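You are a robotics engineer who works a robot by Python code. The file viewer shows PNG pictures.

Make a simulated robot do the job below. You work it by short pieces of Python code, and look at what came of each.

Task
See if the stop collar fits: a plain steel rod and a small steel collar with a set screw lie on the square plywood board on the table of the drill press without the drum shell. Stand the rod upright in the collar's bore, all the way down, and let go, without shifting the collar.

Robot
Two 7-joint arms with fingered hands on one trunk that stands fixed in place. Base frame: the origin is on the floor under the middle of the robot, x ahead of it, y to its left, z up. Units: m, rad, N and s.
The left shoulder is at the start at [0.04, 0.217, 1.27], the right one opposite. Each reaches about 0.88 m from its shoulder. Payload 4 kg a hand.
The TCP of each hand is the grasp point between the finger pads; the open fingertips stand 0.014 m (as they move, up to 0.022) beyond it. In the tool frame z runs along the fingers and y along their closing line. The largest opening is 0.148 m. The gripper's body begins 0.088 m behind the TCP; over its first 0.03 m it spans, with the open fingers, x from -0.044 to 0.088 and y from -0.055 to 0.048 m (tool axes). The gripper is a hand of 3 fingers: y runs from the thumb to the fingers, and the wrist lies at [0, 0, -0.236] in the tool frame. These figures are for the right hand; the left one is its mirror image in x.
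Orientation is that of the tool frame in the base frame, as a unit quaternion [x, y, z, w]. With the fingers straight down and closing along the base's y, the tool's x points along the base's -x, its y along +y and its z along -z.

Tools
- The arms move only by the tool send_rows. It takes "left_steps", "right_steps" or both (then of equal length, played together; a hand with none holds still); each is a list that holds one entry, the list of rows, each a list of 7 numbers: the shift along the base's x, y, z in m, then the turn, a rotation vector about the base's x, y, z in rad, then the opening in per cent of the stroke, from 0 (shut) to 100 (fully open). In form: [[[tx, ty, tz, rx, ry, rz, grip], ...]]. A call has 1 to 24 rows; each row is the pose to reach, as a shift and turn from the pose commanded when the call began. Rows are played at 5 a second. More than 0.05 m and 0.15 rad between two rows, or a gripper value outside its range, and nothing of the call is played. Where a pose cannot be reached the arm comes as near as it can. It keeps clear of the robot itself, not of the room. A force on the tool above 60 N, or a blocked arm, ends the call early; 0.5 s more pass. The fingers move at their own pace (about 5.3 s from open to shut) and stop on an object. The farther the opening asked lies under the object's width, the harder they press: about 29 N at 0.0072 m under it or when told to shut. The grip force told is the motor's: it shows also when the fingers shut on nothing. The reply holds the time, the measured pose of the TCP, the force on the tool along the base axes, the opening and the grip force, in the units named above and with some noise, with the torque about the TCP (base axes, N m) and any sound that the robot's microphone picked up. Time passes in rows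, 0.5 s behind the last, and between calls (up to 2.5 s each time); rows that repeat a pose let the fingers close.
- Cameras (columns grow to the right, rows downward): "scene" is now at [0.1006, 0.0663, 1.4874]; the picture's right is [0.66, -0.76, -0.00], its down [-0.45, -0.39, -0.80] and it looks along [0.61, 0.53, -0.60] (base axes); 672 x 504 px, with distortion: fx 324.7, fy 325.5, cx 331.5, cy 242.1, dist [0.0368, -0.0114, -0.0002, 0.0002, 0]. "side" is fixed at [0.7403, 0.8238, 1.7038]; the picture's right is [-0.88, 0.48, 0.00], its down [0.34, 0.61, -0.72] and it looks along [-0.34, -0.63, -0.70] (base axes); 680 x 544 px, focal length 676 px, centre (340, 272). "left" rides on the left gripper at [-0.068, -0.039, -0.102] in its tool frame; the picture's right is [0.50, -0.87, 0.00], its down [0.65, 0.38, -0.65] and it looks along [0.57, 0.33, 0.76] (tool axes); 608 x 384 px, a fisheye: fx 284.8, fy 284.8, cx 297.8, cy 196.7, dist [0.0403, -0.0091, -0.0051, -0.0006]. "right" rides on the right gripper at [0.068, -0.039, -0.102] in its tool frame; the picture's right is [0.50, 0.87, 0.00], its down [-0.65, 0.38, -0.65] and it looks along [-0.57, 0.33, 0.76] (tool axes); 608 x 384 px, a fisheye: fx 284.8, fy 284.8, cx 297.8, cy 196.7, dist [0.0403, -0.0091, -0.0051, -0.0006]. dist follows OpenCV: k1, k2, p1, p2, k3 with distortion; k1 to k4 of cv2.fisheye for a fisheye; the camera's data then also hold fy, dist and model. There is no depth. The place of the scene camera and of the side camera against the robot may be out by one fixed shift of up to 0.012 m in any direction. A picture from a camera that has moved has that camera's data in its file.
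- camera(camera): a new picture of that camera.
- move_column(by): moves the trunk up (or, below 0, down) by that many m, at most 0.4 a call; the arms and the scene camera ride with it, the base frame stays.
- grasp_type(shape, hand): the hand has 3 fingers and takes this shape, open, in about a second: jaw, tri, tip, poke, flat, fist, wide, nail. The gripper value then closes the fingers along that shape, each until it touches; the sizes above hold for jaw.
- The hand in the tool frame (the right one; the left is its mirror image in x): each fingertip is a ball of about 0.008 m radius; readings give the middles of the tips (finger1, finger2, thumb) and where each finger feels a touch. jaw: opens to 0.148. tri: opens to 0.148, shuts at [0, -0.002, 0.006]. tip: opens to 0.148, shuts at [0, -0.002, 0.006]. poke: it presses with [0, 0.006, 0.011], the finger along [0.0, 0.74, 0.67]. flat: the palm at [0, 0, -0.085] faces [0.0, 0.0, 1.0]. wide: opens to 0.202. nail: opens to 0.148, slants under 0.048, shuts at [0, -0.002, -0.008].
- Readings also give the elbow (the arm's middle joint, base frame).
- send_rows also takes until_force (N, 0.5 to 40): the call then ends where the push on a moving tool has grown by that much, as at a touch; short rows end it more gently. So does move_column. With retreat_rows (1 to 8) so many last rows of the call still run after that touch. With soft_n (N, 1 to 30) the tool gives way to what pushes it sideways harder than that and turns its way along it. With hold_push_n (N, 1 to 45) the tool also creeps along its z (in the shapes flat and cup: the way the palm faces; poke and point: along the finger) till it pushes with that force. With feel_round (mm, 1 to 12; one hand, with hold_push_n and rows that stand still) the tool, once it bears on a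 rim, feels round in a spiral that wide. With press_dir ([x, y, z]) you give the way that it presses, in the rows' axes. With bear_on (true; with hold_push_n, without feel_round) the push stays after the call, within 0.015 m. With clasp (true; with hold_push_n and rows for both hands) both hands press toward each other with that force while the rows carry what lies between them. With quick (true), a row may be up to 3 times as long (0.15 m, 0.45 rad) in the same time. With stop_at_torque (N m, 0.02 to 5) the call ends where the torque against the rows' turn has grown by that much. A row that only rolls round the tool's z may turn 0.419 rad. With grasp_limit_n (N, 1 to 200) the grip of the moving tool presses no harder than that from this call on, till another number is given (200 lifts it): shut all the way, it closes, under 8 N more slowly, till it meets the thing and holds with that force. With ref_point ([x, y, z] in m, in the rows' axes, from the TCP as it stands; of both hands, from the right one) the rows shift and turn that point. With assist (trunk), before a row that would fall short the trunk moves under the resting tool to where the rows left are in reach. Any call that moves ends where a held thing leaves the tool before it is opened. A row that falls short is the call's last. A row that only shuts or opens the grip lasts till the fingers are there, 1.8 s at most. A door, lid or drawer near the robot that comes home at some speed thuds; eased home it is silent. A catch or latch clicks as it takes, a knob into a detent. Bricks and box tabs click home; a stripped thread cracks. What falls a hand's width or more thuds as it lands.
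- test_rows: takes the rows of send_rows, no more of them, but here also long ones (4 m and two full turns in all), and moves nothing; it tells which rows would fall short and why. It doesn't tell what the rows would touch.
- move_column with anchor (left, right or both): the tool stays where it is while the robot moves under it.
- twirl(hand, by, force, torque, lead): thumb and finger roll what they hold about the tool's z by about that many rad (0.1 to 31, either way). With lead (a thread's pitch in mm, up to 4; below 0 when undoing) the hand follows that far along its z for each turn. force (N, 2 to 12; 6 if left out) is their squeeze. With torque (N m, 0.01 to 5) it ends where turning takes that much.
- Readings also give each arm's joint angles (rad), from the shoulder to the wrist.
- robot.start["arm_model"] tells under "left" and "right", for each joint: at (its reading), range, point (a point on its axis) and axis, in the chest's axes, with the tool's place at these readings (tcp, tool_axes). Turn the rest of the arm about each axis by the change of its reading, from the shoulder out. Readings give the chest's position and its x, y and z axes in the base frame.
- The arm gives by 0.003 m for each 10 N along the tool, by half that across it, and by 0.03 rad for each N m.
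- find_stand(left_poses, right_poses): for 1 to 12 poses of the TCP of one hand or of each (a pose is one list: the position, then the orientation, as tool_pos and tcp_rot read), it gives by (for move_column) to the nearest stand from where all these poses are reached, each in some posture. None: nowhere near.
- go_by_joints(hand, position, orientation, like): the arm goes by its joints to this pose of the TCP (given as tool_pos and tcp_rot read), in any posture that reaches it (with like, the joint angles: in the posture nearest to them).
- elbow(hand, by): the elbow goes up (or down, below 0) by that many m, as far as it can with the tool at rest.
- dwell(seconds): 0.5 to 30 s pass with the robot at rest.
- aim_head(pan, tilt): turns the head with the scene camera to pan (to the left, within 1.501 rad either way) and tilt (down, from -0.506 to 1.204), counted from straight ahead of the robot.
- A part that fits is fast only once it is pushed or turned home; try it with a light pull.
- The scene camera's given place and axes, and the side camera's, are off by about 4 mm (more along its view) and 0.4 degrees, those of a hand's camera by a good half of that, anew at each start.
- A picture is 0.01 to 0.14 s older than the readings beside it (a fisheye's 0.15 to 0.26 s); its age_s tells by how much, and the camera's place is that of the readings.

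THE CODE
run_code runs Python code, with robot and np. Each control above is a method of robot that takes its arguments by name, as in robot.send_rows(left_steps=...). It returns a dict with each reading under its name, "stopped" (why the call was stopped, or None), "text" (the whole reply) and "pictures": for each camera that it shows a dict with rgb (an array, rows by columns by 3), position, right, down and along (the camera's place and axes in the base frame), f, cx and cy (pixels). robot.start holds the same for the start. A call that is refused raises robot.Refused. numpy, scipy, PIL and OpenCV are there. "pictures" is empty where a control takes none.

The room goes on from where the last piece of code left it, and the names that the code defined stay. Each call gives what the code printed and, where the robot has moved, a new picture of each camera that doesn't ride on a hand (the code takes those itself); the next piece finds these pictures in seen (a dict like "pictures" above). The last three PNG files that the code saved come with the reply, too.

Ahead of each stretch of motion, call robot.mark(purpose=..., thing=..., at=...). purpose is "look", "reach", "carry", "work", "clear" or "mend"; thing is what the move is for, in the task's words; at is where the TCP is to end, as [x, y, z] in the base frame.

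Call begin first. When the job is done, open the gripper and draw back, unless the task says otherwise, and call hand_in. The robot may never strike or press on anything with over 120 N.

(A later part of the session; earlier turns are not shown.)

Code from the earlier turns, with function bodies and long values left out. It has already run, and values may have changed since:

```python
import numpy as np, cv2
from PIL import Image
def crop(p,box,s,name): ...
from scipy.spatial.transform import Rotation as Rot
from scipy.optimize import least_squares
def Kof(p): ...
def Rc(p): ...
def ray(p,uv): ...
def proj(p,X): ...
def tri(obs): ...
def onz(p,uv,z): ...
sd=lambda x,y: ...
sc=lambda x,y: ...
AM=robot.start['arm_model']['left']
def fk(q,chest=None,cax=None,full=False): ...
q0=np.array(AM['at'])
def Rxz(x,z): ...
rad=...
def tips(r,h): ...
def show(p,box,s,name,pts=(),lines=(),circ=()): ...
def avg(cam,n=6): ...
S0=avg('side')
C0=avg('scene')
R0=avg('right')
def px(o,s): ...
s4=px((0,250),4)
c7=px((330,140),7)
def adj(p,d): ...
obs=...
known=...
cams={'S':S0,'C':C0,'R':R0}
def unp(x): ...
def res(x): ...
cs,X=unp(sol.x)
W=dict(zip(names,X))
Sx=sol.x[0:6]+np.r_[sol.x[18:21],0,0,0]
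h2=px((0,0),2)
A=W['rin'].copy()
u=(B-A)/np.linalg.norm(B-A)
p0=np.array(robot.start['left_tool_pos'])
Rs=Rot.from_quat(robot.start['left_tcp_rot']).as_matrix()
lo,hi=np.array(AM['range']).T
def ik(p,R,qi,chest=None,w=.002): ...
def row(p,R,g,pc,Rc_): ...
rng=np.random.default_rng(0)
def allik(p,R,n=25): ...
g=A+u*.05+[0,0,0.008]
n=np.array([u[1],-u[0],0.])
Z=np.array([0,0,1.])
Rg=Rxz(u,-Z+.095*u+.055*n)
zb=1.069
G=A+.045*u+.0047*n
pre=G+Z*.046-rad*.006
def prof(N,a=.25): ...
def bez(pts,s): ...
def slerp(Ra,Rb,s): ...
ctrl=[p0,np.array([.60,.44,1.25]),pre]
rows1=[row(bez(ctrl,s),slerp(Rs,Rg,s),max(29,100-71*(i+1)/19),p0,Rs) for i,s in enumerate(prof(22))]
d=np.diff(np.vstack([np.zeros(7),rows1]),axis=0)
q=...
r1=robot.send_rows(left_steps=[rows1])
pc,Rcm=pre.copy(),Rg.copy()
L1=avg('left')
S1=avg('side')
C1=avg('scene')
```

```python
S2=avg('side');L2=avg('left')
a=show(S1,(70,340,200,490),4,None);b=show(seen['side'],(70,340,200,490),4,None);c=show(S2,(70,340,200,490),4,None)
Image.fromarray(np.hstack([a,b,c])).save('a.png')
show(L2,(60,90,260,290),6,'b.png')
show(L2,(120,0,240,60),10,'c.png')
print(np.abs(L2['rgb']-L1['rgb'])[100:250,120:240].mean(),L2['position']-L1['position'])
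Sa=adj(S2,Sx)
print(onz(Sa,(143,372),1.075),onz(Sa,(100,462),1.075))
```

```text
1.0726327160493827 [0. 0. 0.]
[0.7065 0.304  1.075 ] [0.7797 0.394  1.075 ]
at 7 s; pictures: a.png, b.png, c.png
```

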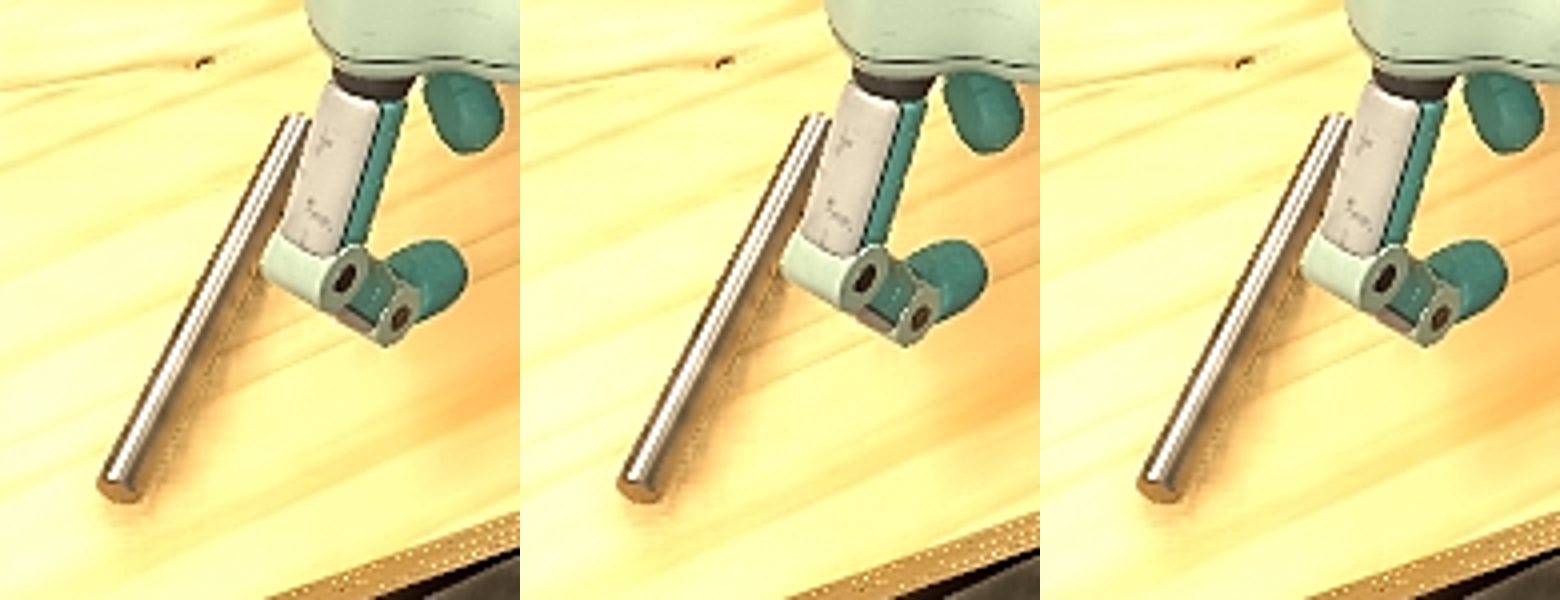

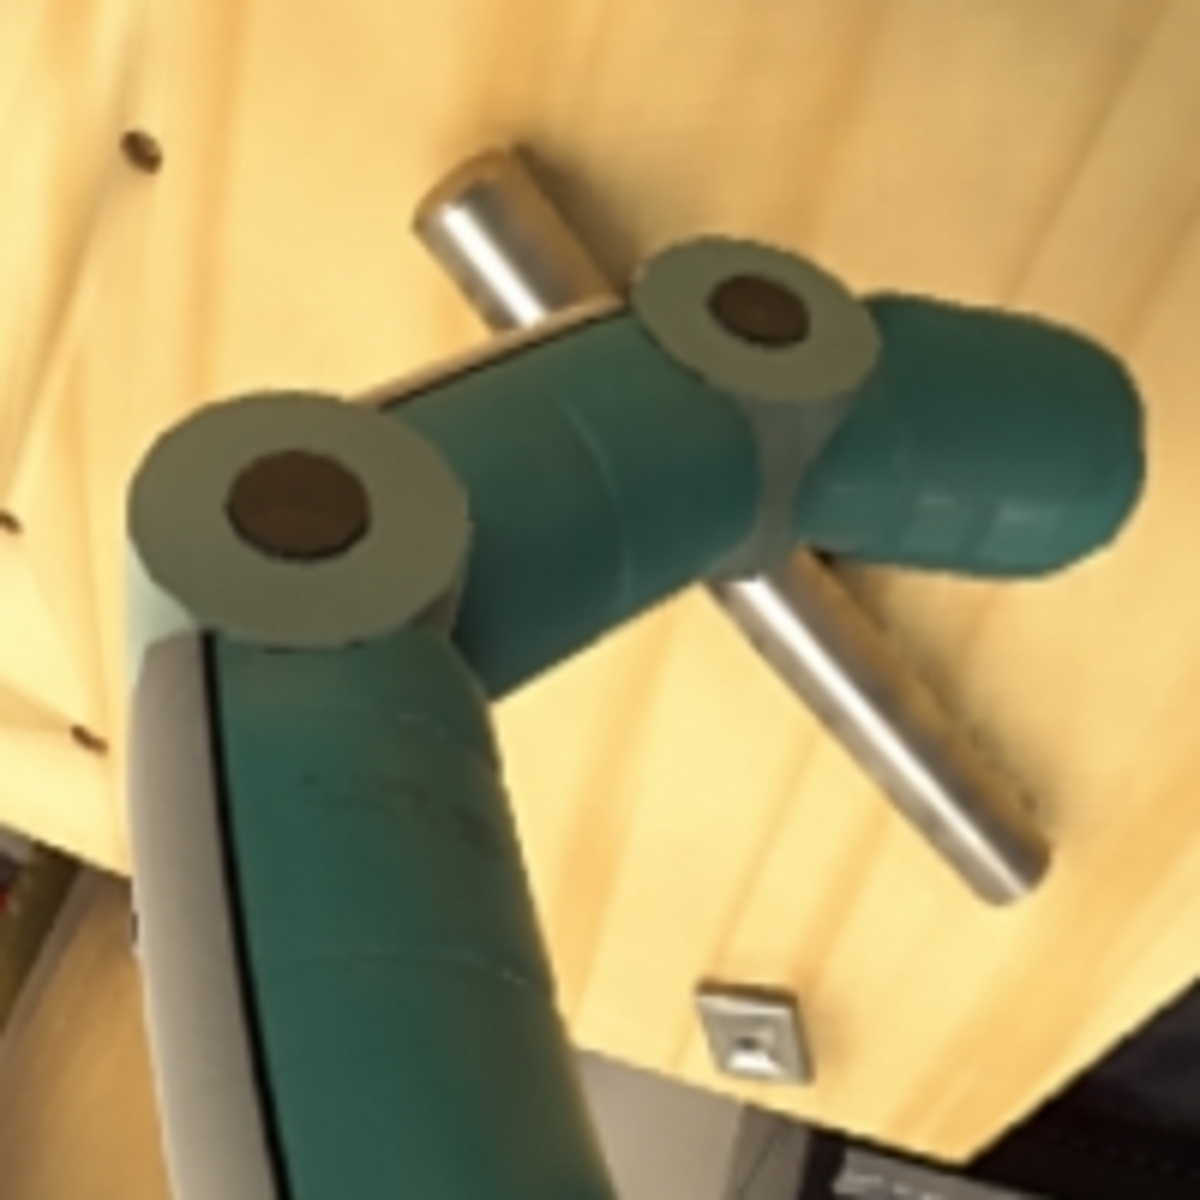

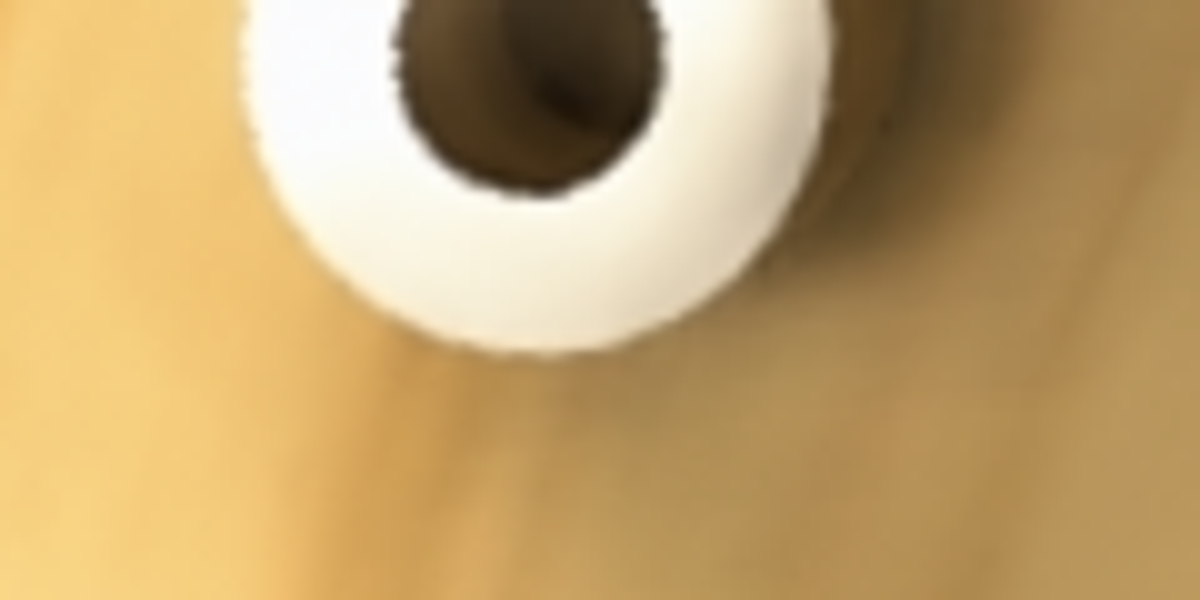

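```python
l6=px((60,90),6);l10=px((120,0),10);s5=px((100,280),5);s4b=px((70,340),4)
obs['collar']['L']=l10(531,57);obs['c1']['L']=h2(984,119);obs['h1']['L']=l6(141,151);obs['h2']['L']=h2(38,277);obs['h3']['L']=l6(6,521);obs['nut']['L']=l6(750,1044)
obs['c3']={'C':c7(660,316),'L':l6(964,1163)};obs['h4']={'S':s4(30,561),'C':c7(1054,506),'L':l6(89,738)}
obs['rin2']={'S':s4b(297,127),'L':l6(468,186)};obs['rout2']={'S':s4b(118,491),'L':l6(1018,874)}
T1=tips(r1,'left')
known+=[('S',T1[0],s5(435,450)),('S',T1[1],s5(391,642)),('S',T1[2],s5(636,553)),('L',T1[0],h2(461,329)),('L',T1[1],h2(591,476)),('L',T1[2],h2(718,330))]
cams['L']=L2;names=list(obs)
X0=np.array([tri([(cams[c],uv) for c,uv in obs[n_].items()])[0] for n_ in names])
def unp(x):
    sh=np.r_[x[18:21],0,0,0]
    return {'S':adj(S0,x[0:6]+sh),'C':adj(C0,x[6:12]+sh),'R':adj(R0,x[12:18]),'L':adj(L2,x[21:27])},x[27:].reshape(-1,3)
def res(x):
    cs,X=unp(x);r=[]
    for n_,Xi in zip(names,X):
        for c,uv in obs[n_].items(): r+=list((proj(cs[c],Xi)[0]-uv)/(1 if n_ in('rout','chuck','rin','nut','rin2','rout2') else .4))
    for c,Xi,uv in known: r+=list((proj(cs[c],Xi)[0]-uv)/1.3)
    r+=list(x[0:3]/.003)+list(x[3:6]/.005)+list(x[6:9]/.003)+list(x[9:12]/.005)+list(x[12:15]/.002)+list(x[15:18]/.003)+list(x[18:21]/.006)+list(x[21:24]/.002)+list(x[24:27]/.003)
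    zs=np.array([X[names.index(n_)][2] for n_ in ['c1','c2','c3','h1','h2','h3','h4']]);r+=list((zs-zs.mean())/.0005)
    return np.array(r)
sol=least_squares(res,np.r_[np.zeros(27),X0.ravel()],x_scale=.001);cs,X=unp(sol.x)
print(sol.x[:27].reshape(-1,3),np.round(sol.fun,1))
W=dict(zip(names,X))
for n_ in names: print(n_,W[n_])
print(np.linalg.norm(W['rout2']-W['rin2']))
Sx=sol.x[0:6]+np.r_[sol.x[18:21],0,0,0];Cx=sol.x[6:12]+np.r_[sol.x[18:21],0,0,0]
Rt=Rot.from_quat(r1['left_tcp_rot']).as_matrix();pt=np.array(r1['left_tool_pos'])
Lx=np.r_[Rt.T@sol.x[21:24],Rt.T@sol.x[24:27]];print('Lx',Lx)
for uv,xx in [(h2(805,276),-.009),(h2(945,348),-.012)]:
    o,d=ray(cs['L'],uv);o=Rt.T@(o-pt);d=Rt.T@d;print('thumb joint',o+d*(xx-o[0])/d[0])
def box(x0,x1,y0,y1,z0,z1): return [np.array([[x0,y0,z],[x1,y0,z],[x1,y1,z],[x0,y1,z],[x0,y0,z]]) for z in(z0,z1)]
bx=box(.648,.70,.246,.28,1.283,1.303)+box(.69,.8,.222,.304,1.36,1.45)
wr=pt-.236*Rt[:,2]
show(adj(S2,Sx),(0,80,330,400),3,'a.png',lines=bx,circ=[(wr,.06)])
show(adj(C1,Cx),(360,20,560,220),5,'b.png',lines=bx,circ=[(wr,.06)])
show(adj(S0,Sx),(0,130,200,300),5,'c.png',lines=bx)
```

```text
[[-0.0004 -0.0006 -0.0017]
 [ 0.0019 -0.004  -0.0049]
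 [ 0.0001  0.0015  0.001 ]
 [ 0.0046  0.0019  0.0005]
 [ 0.0013  0.0006  0.0013]
 [ 0.0006 -0.0017 -0.0012]
 [-0.001   0.0038 -0.0027]
 [-0.002  -0.0006  0.0019]
 [-0.0004  0.0011 -0.0001]] [ 0.2  0.1  0.5  0.3  0.5  0.1 -0.1  0.1 -0.1 -0.2 -0.3 -1.  -0.2  0.3
  0.1 -0.1  0.  -0.1  0.   0.1 -0.1  0.4  0.2 -0.6 -0.  -0.3  0.1  0.5
  0.3 -0.2  0.1 -0.1 -0.3 -0.  -0.1  0.1 -0.3  0.3 -0.4  0.3  0.1 -0.3
 -0.3 -0.4  0.1 -0.4  0.5 -0.4 -0.1 -0.  -0.2  0.2 -0.   0.2 -0.4 -0.3
 -1.4 -1.  -0.4 -1.2 -0.5 -0.5 -1.1  0.7  0.5  0.7  0.2  0.2 -0.1  0.2
 -0.3  0.4 -0.2  0.   0.8  0.8 -0.6  0.2  0.   0.  -0.   0.   0.3 -0.3
 -1.5  0.8  1.   0.3  1.2 -0.5  0.6 -0.7  0.4  0.4 -0.3 -0.1  0.4  0.1
  0.4 -0.2 -0.1 -0.5 -0.4 -1.   1.3  0.5  0.2  0.5 -1.1 -0.1 -0.1 -0.2
 -0.6  0.4 -0.8 -1.   0.   0.5  0.3  0.9  0.4  0.1  0.7  0.3  0.7  0.2
 -0.6 -0.4 -0.2  0.6 -0.5 -1.  -0.3  1.  -0.1  0.4 -0.  -0.8 -0.1  0.1
  0.2  0.1  0.4  0.2]
collar [0.6306 0.3094 1.0827]
c1 [0.5681 0.4619 1.0695]
c2 [0.5676 0.1744 1.0698]
h1 [0.7233 0.2633 1.07  ]
h2 [0.775  0.1942 1.0699]
h3 [0.7998 0.239  1.0701]
nut [0.8608 0.3734 1.0743]
rin [0.6511 0.3603 1.0758]
rout [0.7098 0.4621 1.0769]
chuck [0.7238 0.263  1.1903]
c3 [0.8936 0.422  1.07  ]
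h4 [0.8495 0.2492 1.07  ]
rin2 [0.7064 0.3053 1.0753]
rout2 [0.7821 0.3956 1.0775]
0.11784497170757914
Lx [-0.0013 -0.0013 -0.0021  0.0008 -0.0009  0.0002]
thumb joint [-0.009  -0.0503 -0.0165]
thumb joint [-0.012  -0.0619 -0.0495]
at 7 s; pictures: a.png, b.png, c.png
```

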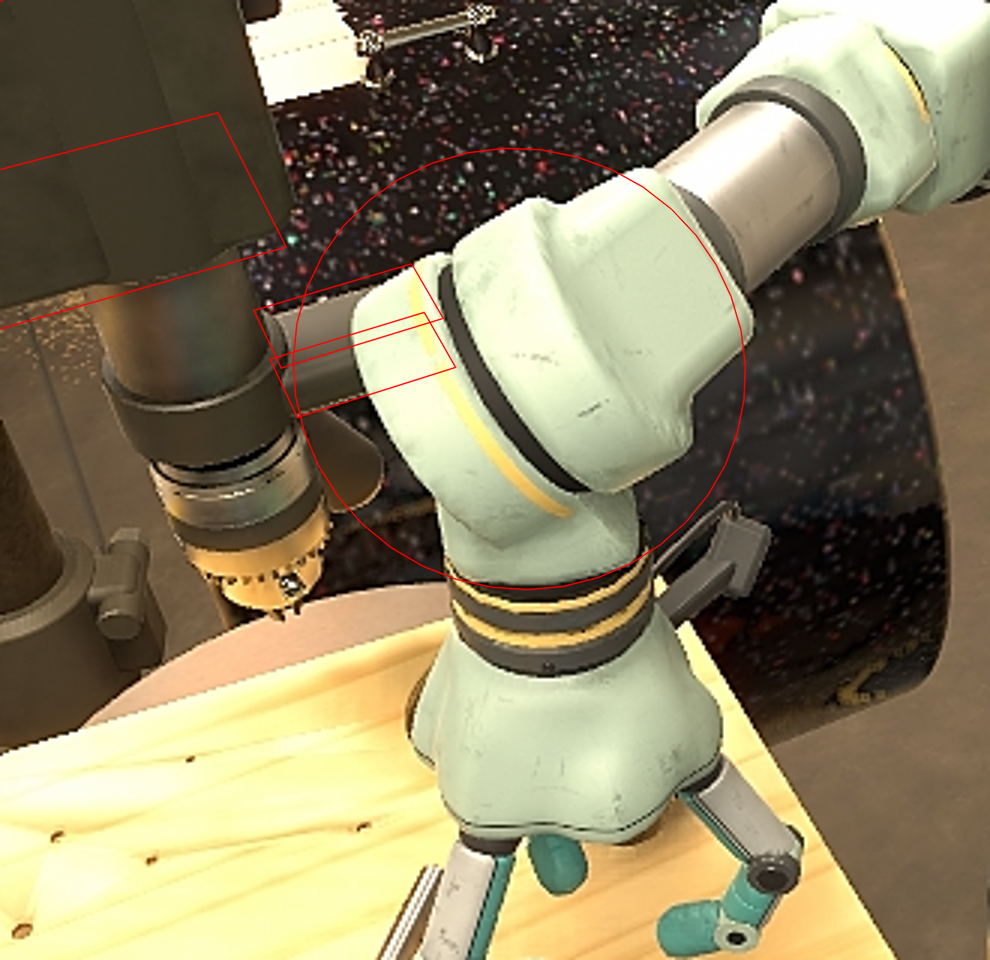

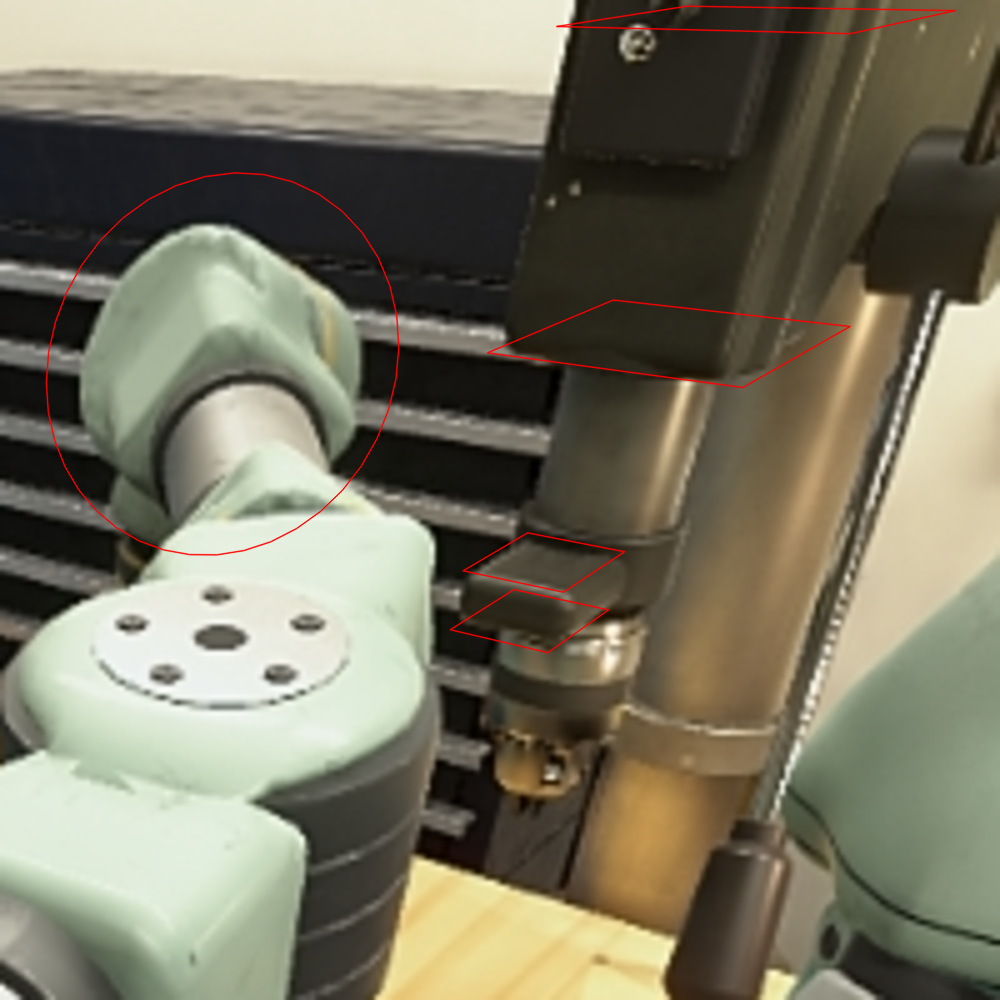

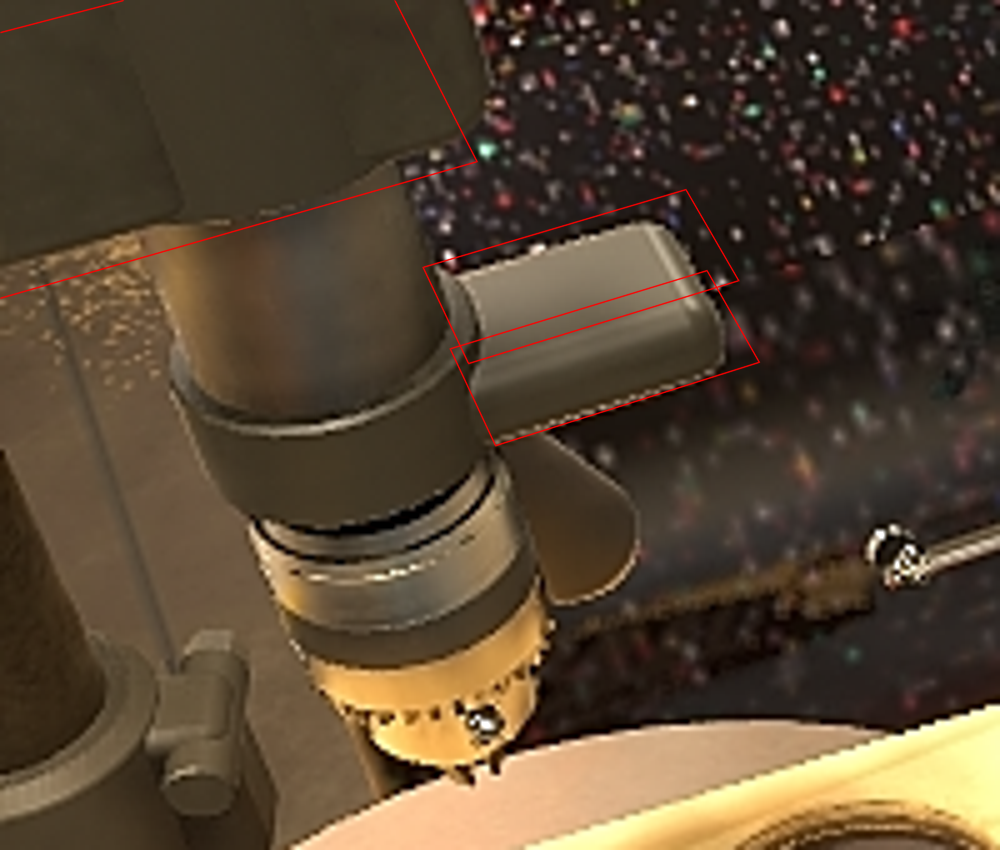

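```python
zb=1.070
A2=W['rin2'].copy();B2=W['rout2'].copy();A2[2]=B2[2]=zb+.006
u2=(B2-A2)/np.linalg.norm(B2-A2);n2=np.array([u2[1],-u2[0],0]);print(u2,np.degrees(np.arctan2(u2[1],u2[0])))
dirs=np.array([[-.866,.5,0],[.866,.5,0],[0,-1,0]])
def boxd(p,lo_,hi_): return np.linalg.norm(np.maximum(0,np.maximum(np.array(lo_)-p,p-np.array(hi_))))
def evalg(A_,u_,s,a,b,off,r0=.024,drop=0):
    n_=np.array([u_[1],-u_[0],0]);R=Rxz(u_,-Z+np.tan(np.radians(a))*u_+np.tan(np.radians(b))*n_)
    c=A_+s*u_+off*n_;D=dirs@R.T;c[2]=zb+.008-(D[:,2]*r0).min()-drop
    rs=np.linspace(.03,.008,221);out=[];ang=[]
    for d in D:
        p=c+rs[:,None]*d-A_;v=p-np.outer(p@u_,u_);k=np.nonzero(np.linalg.norm(v,axis=1)<.014)[0]
        if not len(k): out.append(0);ang.append(90);continue
        out.append(rs[k[0]]);ang.append(np.degrees(np.arcsin(-v[k[0]]@R[:,2]/.014)))
    tcp=c+.008*R[:,2];w=tcp-.236*R[:,2];body=tcp-.115*R[:,2]
    return dict(tcp=tcp,R=R,r=np.array(out),ang=np.round(ang),reach=np.linalg.norm(w-[.04,.217,1.27]),lug=boxd(w,[.652,.246,1.283],[.7,.28,1.303]),chuck=np.linalg.norm(body[:2]-W['chuck'][:2]))
for s in [.03,.04,.05,.06]:
    for a in [0,3,6,9,12,15]:
        for b in np.arange(5,35,.5):
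            e=evalg(A2,u2,s,a,b,.003,.022)
            if e['reach']<.645: break
        print(s,a,b,e['r'],e['ang'],round(e['lug'],3),round(e['chuck'],3))
print(robot.test_rows(left_steps=[[[0,0,0,0,0,0,29]]])['text'],tips(r1,'left'),pre)
```

```text
[0.6423 0.7665 0.    ] 50.03688463379039
0.03 0 22.0 [0.0092 0.0092 0.0178] [37. 37. 37.] 0.101 0.093
0.03 3 18.0 [0.0132 0.0118 0.0174] [29. 35. 32.] 0.083 0.084
0.03 6 14.0 [0.0168 0.0141 0.0171] [20. 33. 27.] 0.064 0.075
0.03 9 10.5 [0.0193 0.0156 0.0169] [11. 32. 22.] 0.046 0.067
0.03 12 7.0 [0.0208 0.0168 0.0168] [ 2. 31. 17.] 0.028 0.058
0.03 15 5.0 [0.0209 0.0145 0.0163] [ 4. 38. 23.] 0.014 0.052
0.04 0 26.0 [0.     0.     0.0183] [90. 90. 41.] 0.118 0.104
0.04 3 21.5 [0.0102 0.009  0.0177] [34. 38. 36.] 0.099 0.095
0.04 6 17.5 [0.0143 0.0116 0.0173] [26. 36. 31.] 0.08 0.086
0.04 9 13.5 [0.0177 0.0137 0.0171] [16. 35. 26.] 0.061 0.077
0.04 12 10.0 [0.0198 0.0151 0.0169] [ 7. 33. 21.] 0.043 0.068
0.04 15 6.5 [0.0207 0.0149 0.0165] [ 3. 36. 21.] 0.025 0.06
0.05 0 30.0 [0.     0.     0.0191] [90. 90. 44.] 0.135 0.116
0.05 3 25.5 [0.     0.     0.0183] [90. 90. 40.] 0.116 0.107
0.05 6 21.0 [0.0113 0.0089 0.0177] [31. 39. 35.] 0.097 0.097
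0.05 9 17.0 [0.0153 0.0113 0.0173] [22. 38. 31.] 0.078 0.088
0.05 12 13.0 [0.0184 0.0133 0.017 ] [12. 36. 25.] 0.059 0.079
0.05 15 9.5 [0.0201 0.0147 0.0169] [ 2. 35. 20.] 0.04 0.07
0.06 0 34.5 [0.     0.     0.0202] [90. 90. 47.] 0.152 0.127
0.06 3 30.0 [0.     0.     0.0191] [90. 90. 44.] 0.135 0.119
0.06 6 25.5 [0.     0.     0.0183] [90. 90. 40.] 0.116 0.11
0.06 9 21.0 [0.0119 0.0083 0.0177] [28. 41. 35.] 0.096 0.1
0.06 12 17.0 [0.0158 0.0107 0.0173] [18. 39. 30.] 0.077 0.091
0.06 15 13.0 [0.0187 0.0126 0.017 ] [ 8. 38. 25.] 0.057 0.081
every row is in reach
left fingertips at the last pose, as now bent (base frame): [[0.667, 0.363, 1.124], [0.693, 0.408, 1.128], [0.641, 0.408, 1.124]] [[0.6684 0.3632 1.1228]
 [0.6937 0.4082 1.1282]
 [0.6418 0.4074 1.1234]] [0.6704 0.3947 1.115 ]
at 7 s; pictures: scene, side
```

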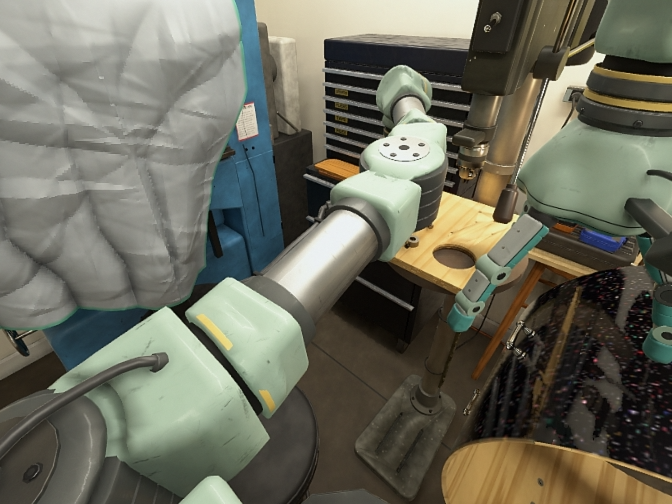

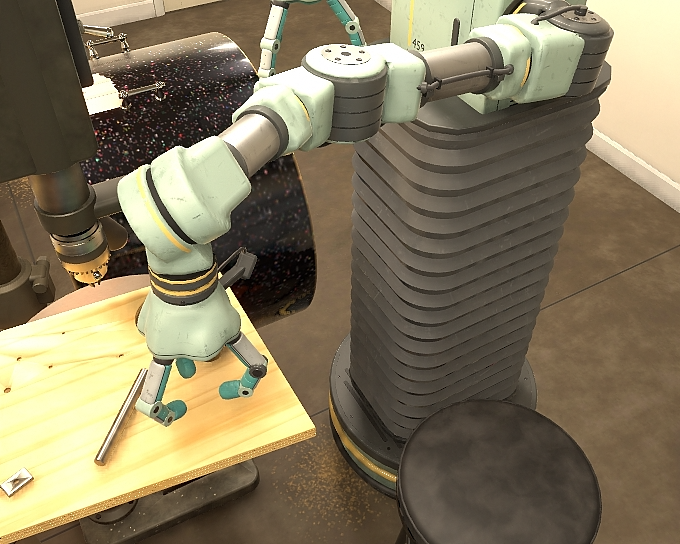

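```python
def pose(r): return np.array(r['left_tool_pos']),Rot.from_quat(r['left_tcp_rot']).as_matrix()
def adjL(p,R): return adj(p,np.r_[R@Lx[:3],R@Lx[3:]])
def cyl(a,b,r,cam):
    d=(b-a)/np.linalg.norm(b-a);v=cam['position']-a;v-=d*(v@d);D=np.linalg.norm(v);v/=D;w=np.cross(d,v);t=np.linspace(0,2*np.pi,48)[:,None];s=np.linspace(0,1,20)[:,None]
    c=r/D;sn=np.sqrt(1-c*c)
    return [e+r*(v*np.cos(t)+w*np.sin(t)) for e in(a,b)]+[a+(b-a)*s+r*(c*v+k*sn*w) for k in(1,-1)]
def brief(r): print('\n'.join(l for l in r['text'].split('\n') if not l.startswith(('right','head','trunk','chest axes'))))
E=evalg(A2,u2,.041,8,15.3,.0035,.023);print(E)
hov=E['tcp']+Z*.016-rad*.001
pm,Rm=pose(r1);pm=pm+[-.0005,0,.0003]
ctrl=[pm,(pm+hov)/2+Z*.008,hov]
rows=[row(bez(ctrl,s),slerp(Rcm,E['R'],s),29-8*s,pm,Rcm) for s in prof(8,.35)]
t=robot.test_rows(left_steps=[rows])['text'];print(t)
if t.startswith('every'):
    robot.mark(purpose='reach',thing='steel rod',at=[float(a) for a in E['tcp']])
    r2=robot.send_rows(left_steps=[rows]);brief(r2);pc,Rcm=hov.copy(),E['R'].copy()
    L3=avg('left');S3=avg('side');La=adjL(L3,pose(r2)[1]);Sa=adj(S3,Sx)
    show(La,(0,0,608,384),2,'a.png',pts=[W[k] for k in W],circ=[(t,.008) for t in tips(r2,'left')],lines=cyl(A2,B2,.006,La))
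    show(La,(200,90,420,310),5,'b.png',circ=[(t,.008) for t in tips(r2,'left')],lines=cyl(A2,B2,.006,La))
    show(Sa,(40,300,240,500),5,'c.png',circ=[(t,.008) for t in tips(r2,'left')],lines=cyl(A2,B2,.006,Sa))
```

```text
{'tcp': array([0.7377, 0.334 , 1.0764]), 'R': array([[ 0.6093,  0.7393,  0.2867],
       [ 0.7823, -0.6195, -0.065 ],
       [ 0.1296,  0.2639, -0.9558]]), 'r': array([0.015 , 0.0116, 0.0177]), 'ang': array([21., 36., 29.]), 'reach': np.float64(0.6446114599153884), 'lug': np.float64(0.06929016407663391), 'chuck': np.float64(0.08071373239065091)}
every row is in reach
left fingertips at the last pose, as now bent (base frame): [[0.729, 0.305, 1.101], [0.761, 0.345, 1.108], [0.712, 0.353, 1.092]]
time_s: 9.3
left_tool_pos: [0.7367, 0.3347, 1.0925]
left_tcp_rot: [0.891, 0.429, 0.117, 0.091]
left_contact_force: [0.0, -1.0, -0.1]
left_moment: [0.0, 0.0, 0.0]
left_finger_gap: 0.0318
left_gripper_force: 0.1
left_shape: nail
left_fingertips: [[-0.0211, 0.0117, -0.0086], [0.0212, 0.0123, -0.009], [-0.0001, -0.0237, -0.0075]]
left_joint angles: [1.663, -0.01, 1.6, 0.503, 1.185, 1.689, 1.449]
left_elbow: [0.4049, 0.2427, 1.3005]
left joints allow a turn about the tool's z of: [4.538, -1.571]
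chest position: [0.0069, 0.0009, 1.2683]
at 9 s; pictures: scene, side, a.png, b.png, c.png
```

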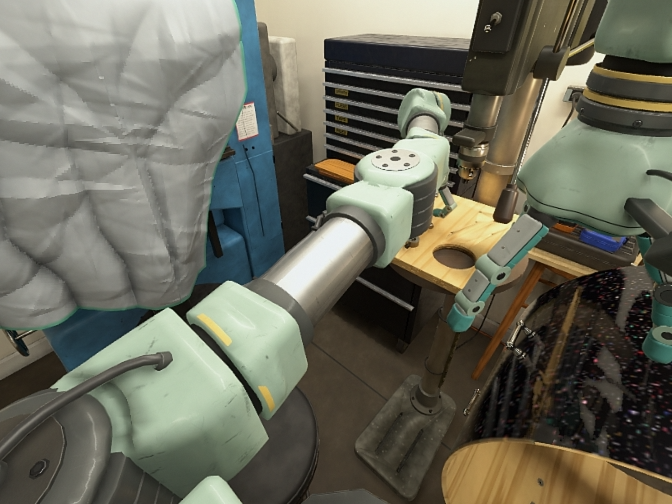

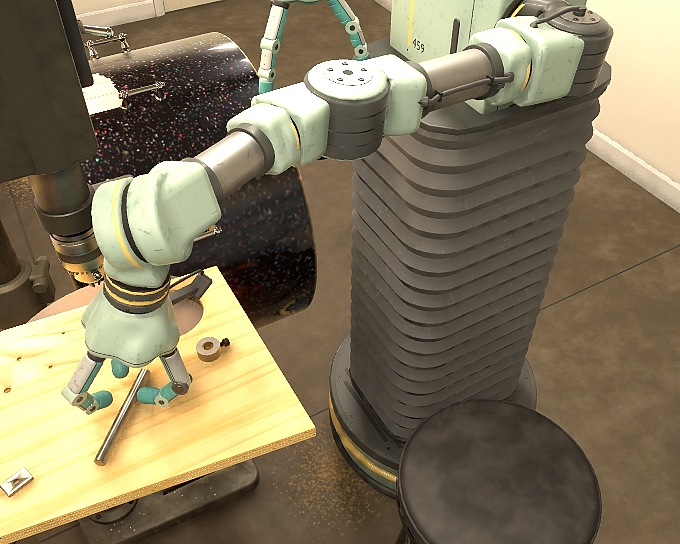

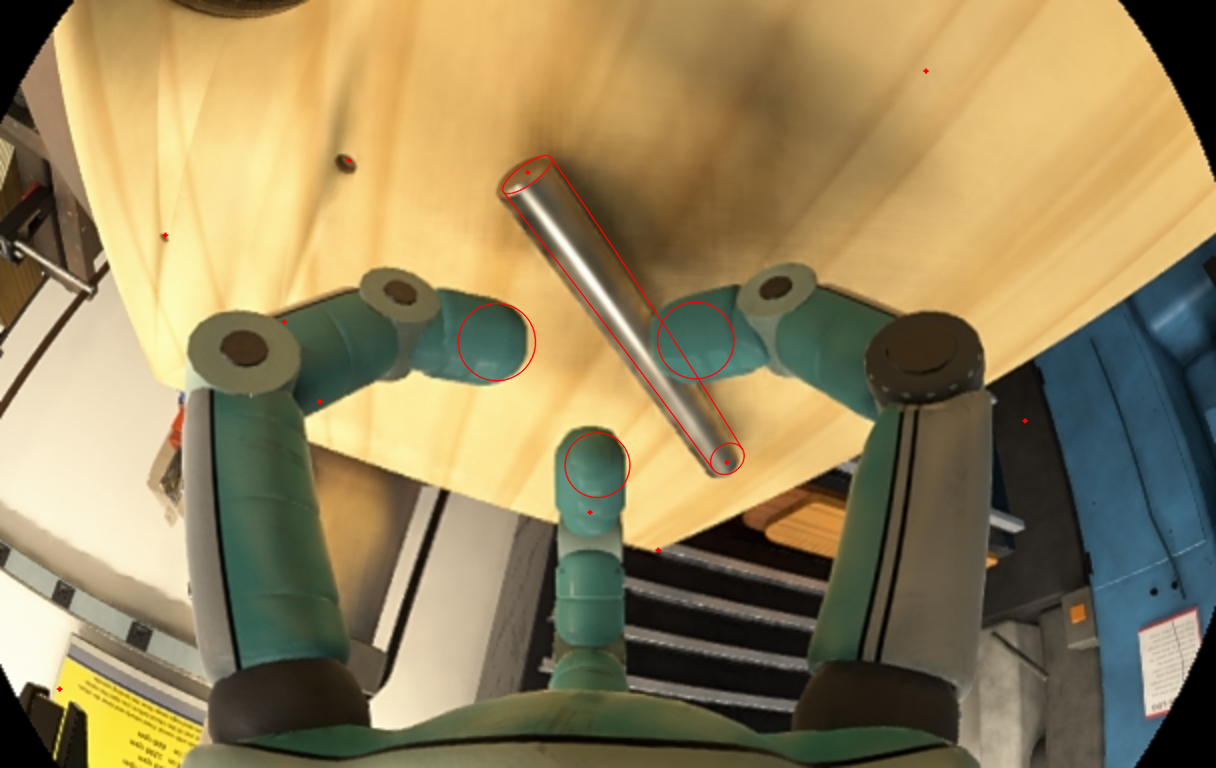

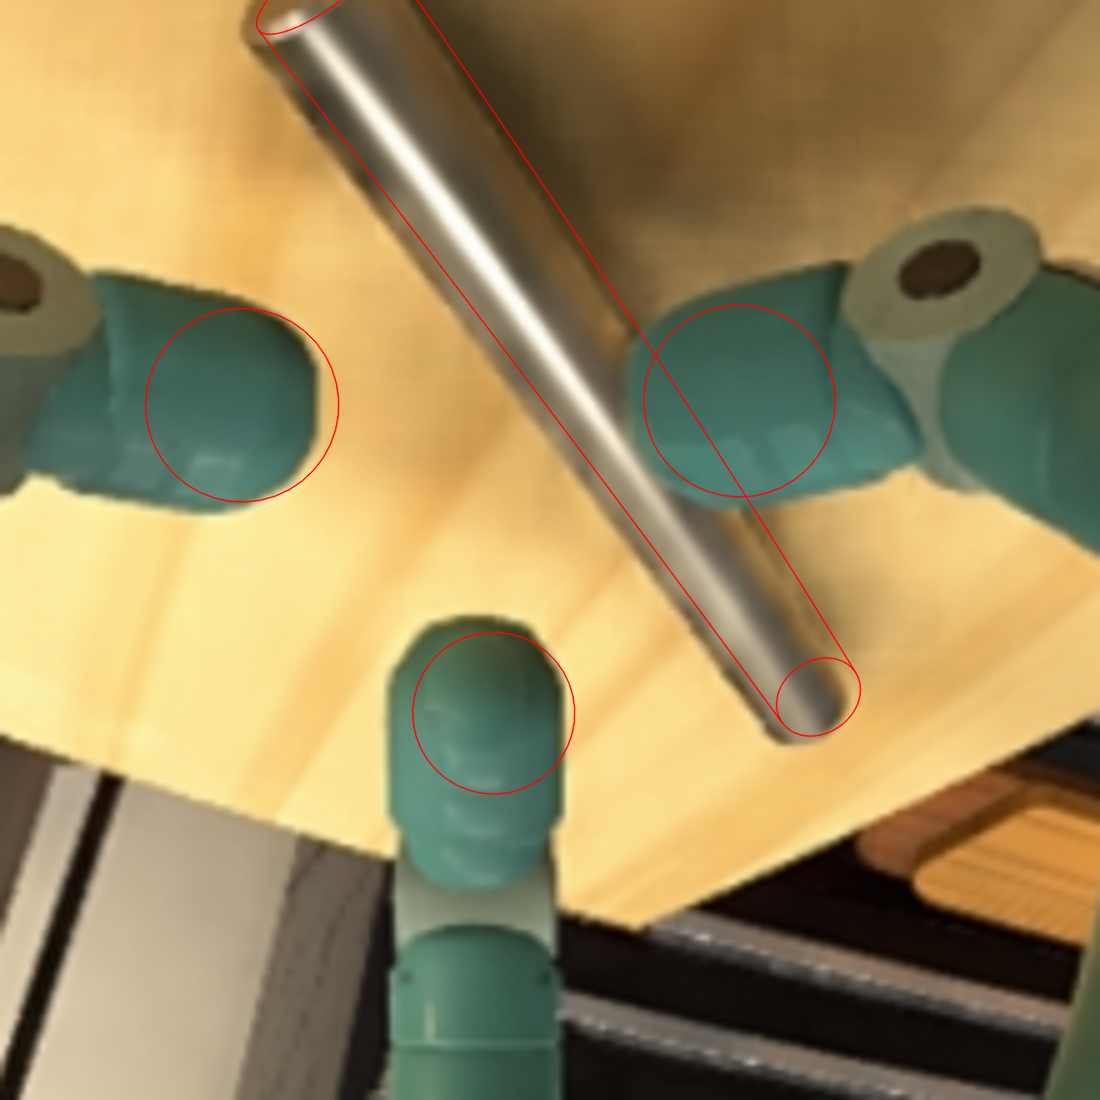

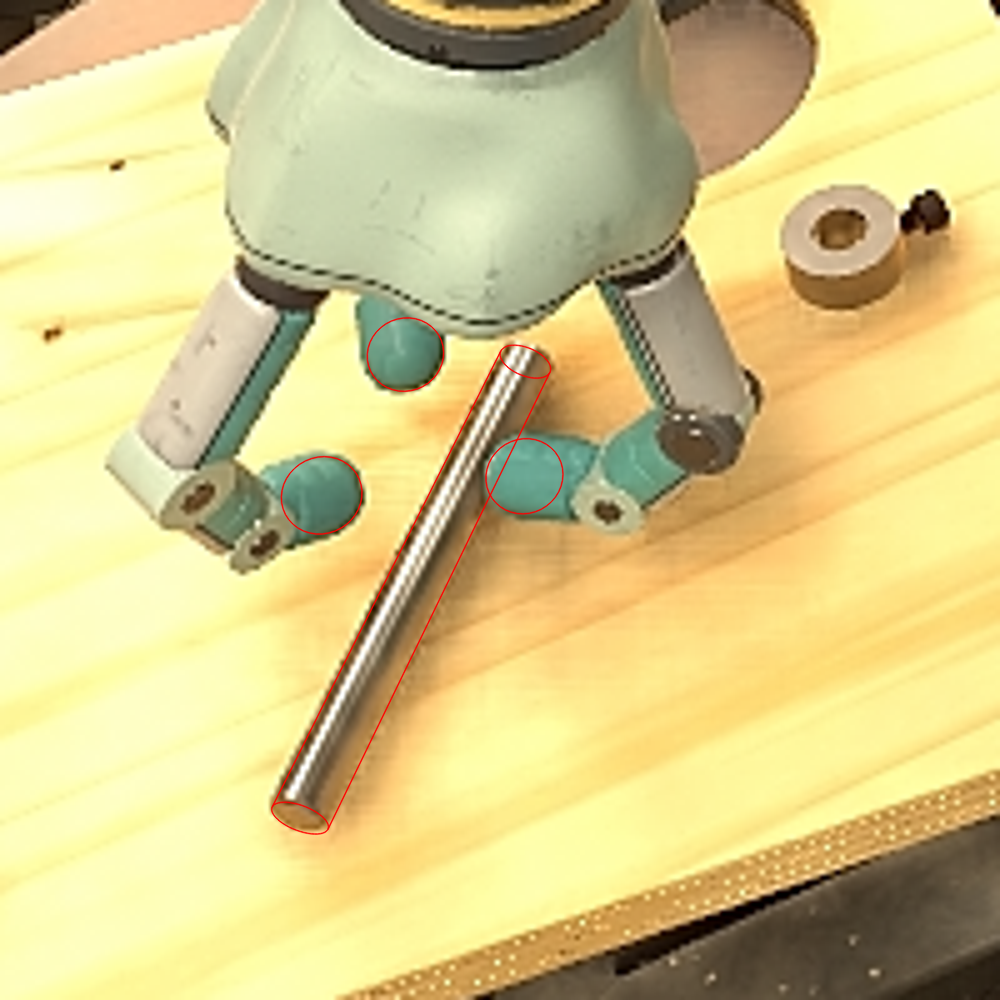

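```python
dz=np.array([3,7,10.5,12.5,13.8,14.8,15.6,16.4,17.2,18,18.8,19.4])*1e-3
rows=[[min(1,d/.0125)*.001,-min(1,d/.0125)*.0006,-d,0,0,0,21] for d in map(float,dz)]
r3=robot.send_rows(left_steps=[rows],until_force=3);brief(r3);print(r3['stopped'],tips(r3,'left'))
def look(r,ends=None,box=(40,300,240,500)):
    global La,Sa
    La=adjL(avg('left'),pose(r)[1]);Sa=adj(avg('side'),Sx);c=[(t,.008) for t in tips(r,'left')]
    show(La,(180,60,440,310),4,'a.png',lines=cyl(*ends,.006,La) if ends else ())
    show(Sa,box,5,'b.png',circ=c,lines=cyl(*ends,.006,Sa) if ends else ())
look(r3,(A2,B2))
```

```text
time_s: 12.3
left_tool_pos: [0.7365, 0.3331, 1.0768]
left_tcp_rot: [0.892, 0.428, 0.116, 0.09]
left_contact_force: [-0.4, -0.4, 1.0]
left_moment: [0.04, 0.04, 0.01]
left_finger_gap: 0.032
left_gripper_force: 0.0
left_shape: nail
left_fingertips: [[-0.0211, 0.0117, -0.0086], [0.0212, 0.0123, -0.009], [-0.0001, -0.0237, -0.0075]]
left_touch: [-, -, [-0.0016, -0.0473, -0.0058]]
left_joint angles: [1.639, -0.012, 1.606, 0.504, 1.204, 1.658, 1.459]
left_elbow: [0.4041, 0.2445, 1.2922]
left joints allow a turn about the tool's z of: [4.538, -1.571]
chest position: [0.0068, 0.0008, 1.2683]
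stopped in row 12 (left hand): the force on the tool changed by as much as was asked; the commanded pose now lies on the row's line, as far along as the tool got
stopped in row 12 (left hand): the force on the tool changed by as much as was asked; the commanded pose now lies on the row's line, as far along as the tool got [[0.7299 0.3099 1.0853]
 [0.7559 0.3427 1.0914]
 [0.7167 0.3481 1.0778]]
at 12 s; pictures: scene, side, a.png, b.png
```

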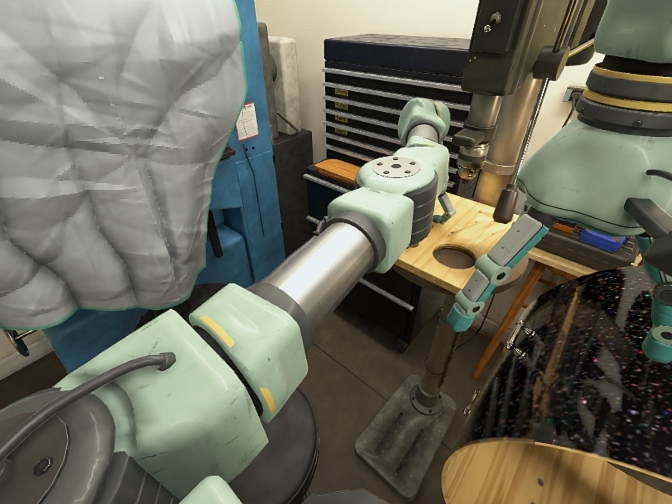

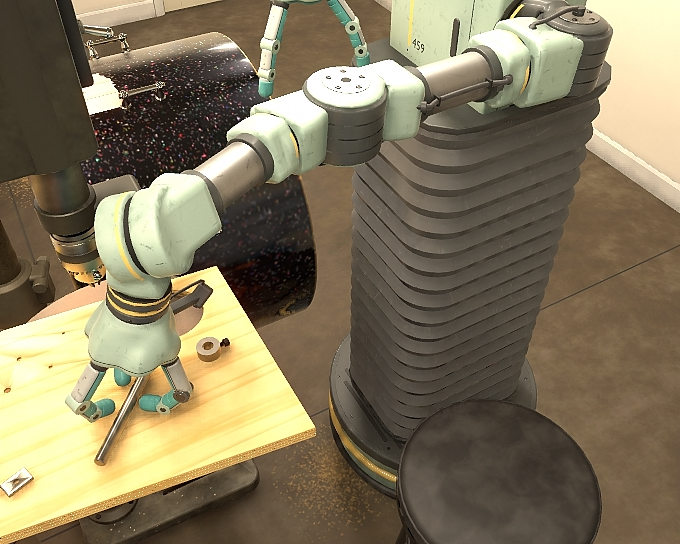

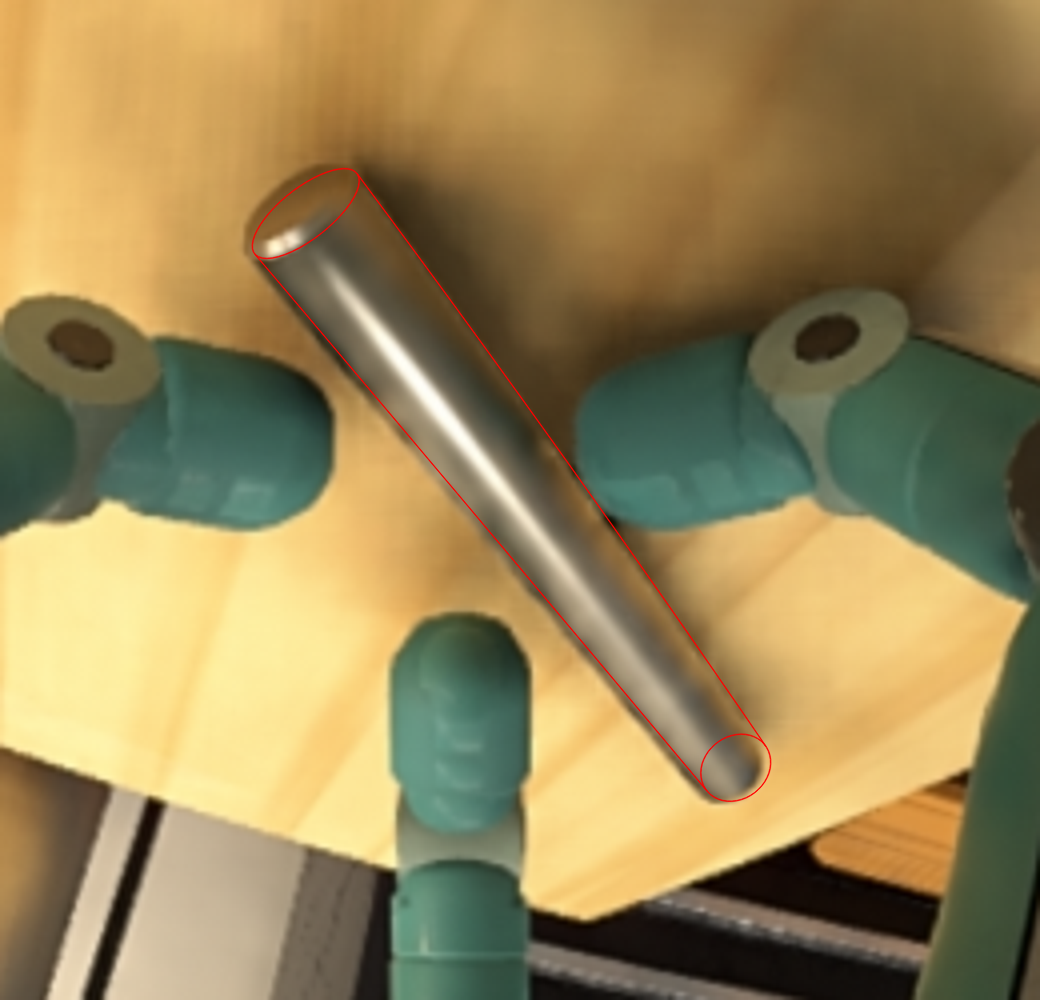

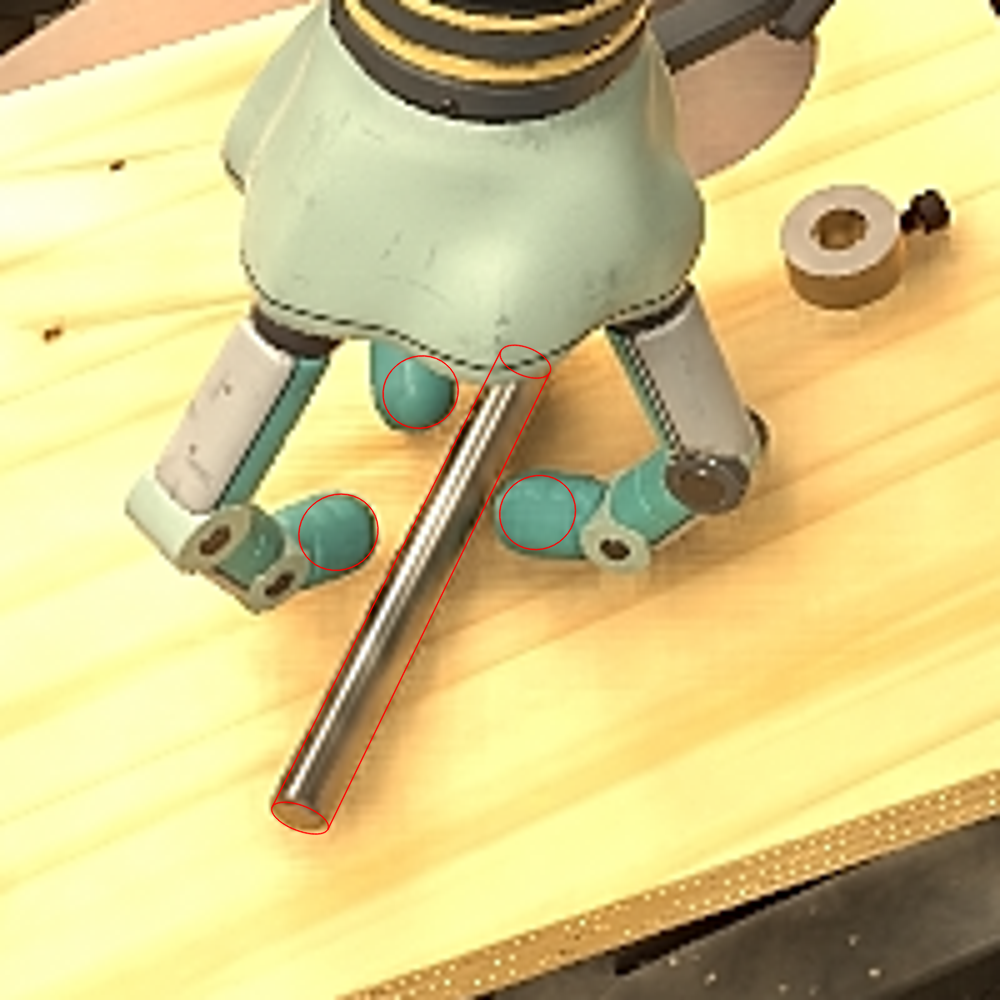

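```python
rows=[[float(a) for a in list(-n2*.0015*f-Z*.002*f)]+[0,0,0,g] for f,g in [(.15,18),(.4,15),(.65,12),(.85,9),(1,0),(1,0),(1,0),(1,0)]]
r4=robot.send_rows(left_steps=[rows],grasp_limit_n=5);brief(r4);print(tips(r4,'left'))
look(r4,(A2,B2))
```

```text
time_s: 14.8
left_tool_pos: [0.7348, 0.3344, 1.0746]
left_tcp_rot: [0.892, 0.428, 0.117, 0.091]
left_contact_force: [1.1, -0.9, 2.1]
left_mean force: [0.82, 0.16, 1.91]
left_moment: [0.05, 0.0, -0.03]
left_finger_gap: 0.0159
left_gripper_force: 5.2
left_shape: nail
left_fingertips: [[-0.0116, 0.0084, -0.0088], [0.0117, 0.0082, -0.0102], [0.0003, -0.0162, -0.0089]]
left_touch: [[-0.0106, 0.001, -0.0023], [0.0097, 0.0011, -0.0022], [-0.0022, -0.0103, -0.0031]]
left_joint angles: [1.637, -0.03, 1.611, 0.552, 1.208, 1.656, 1.429]
left_elbow: [0.4063, 0.2332, 1.2923]
left joints allow a turn about the tool's z of: [4.538, -1.571]
chest position: [0.0067, 0.0008, 1.2683]
[[0.7315 0.3207 1.0837]
 [0.7451 0.3391 1.088 ]
 [0.7204 0.3452 1.0789]]
at 15 s; pictures: scene, side, a.png, b.png
```

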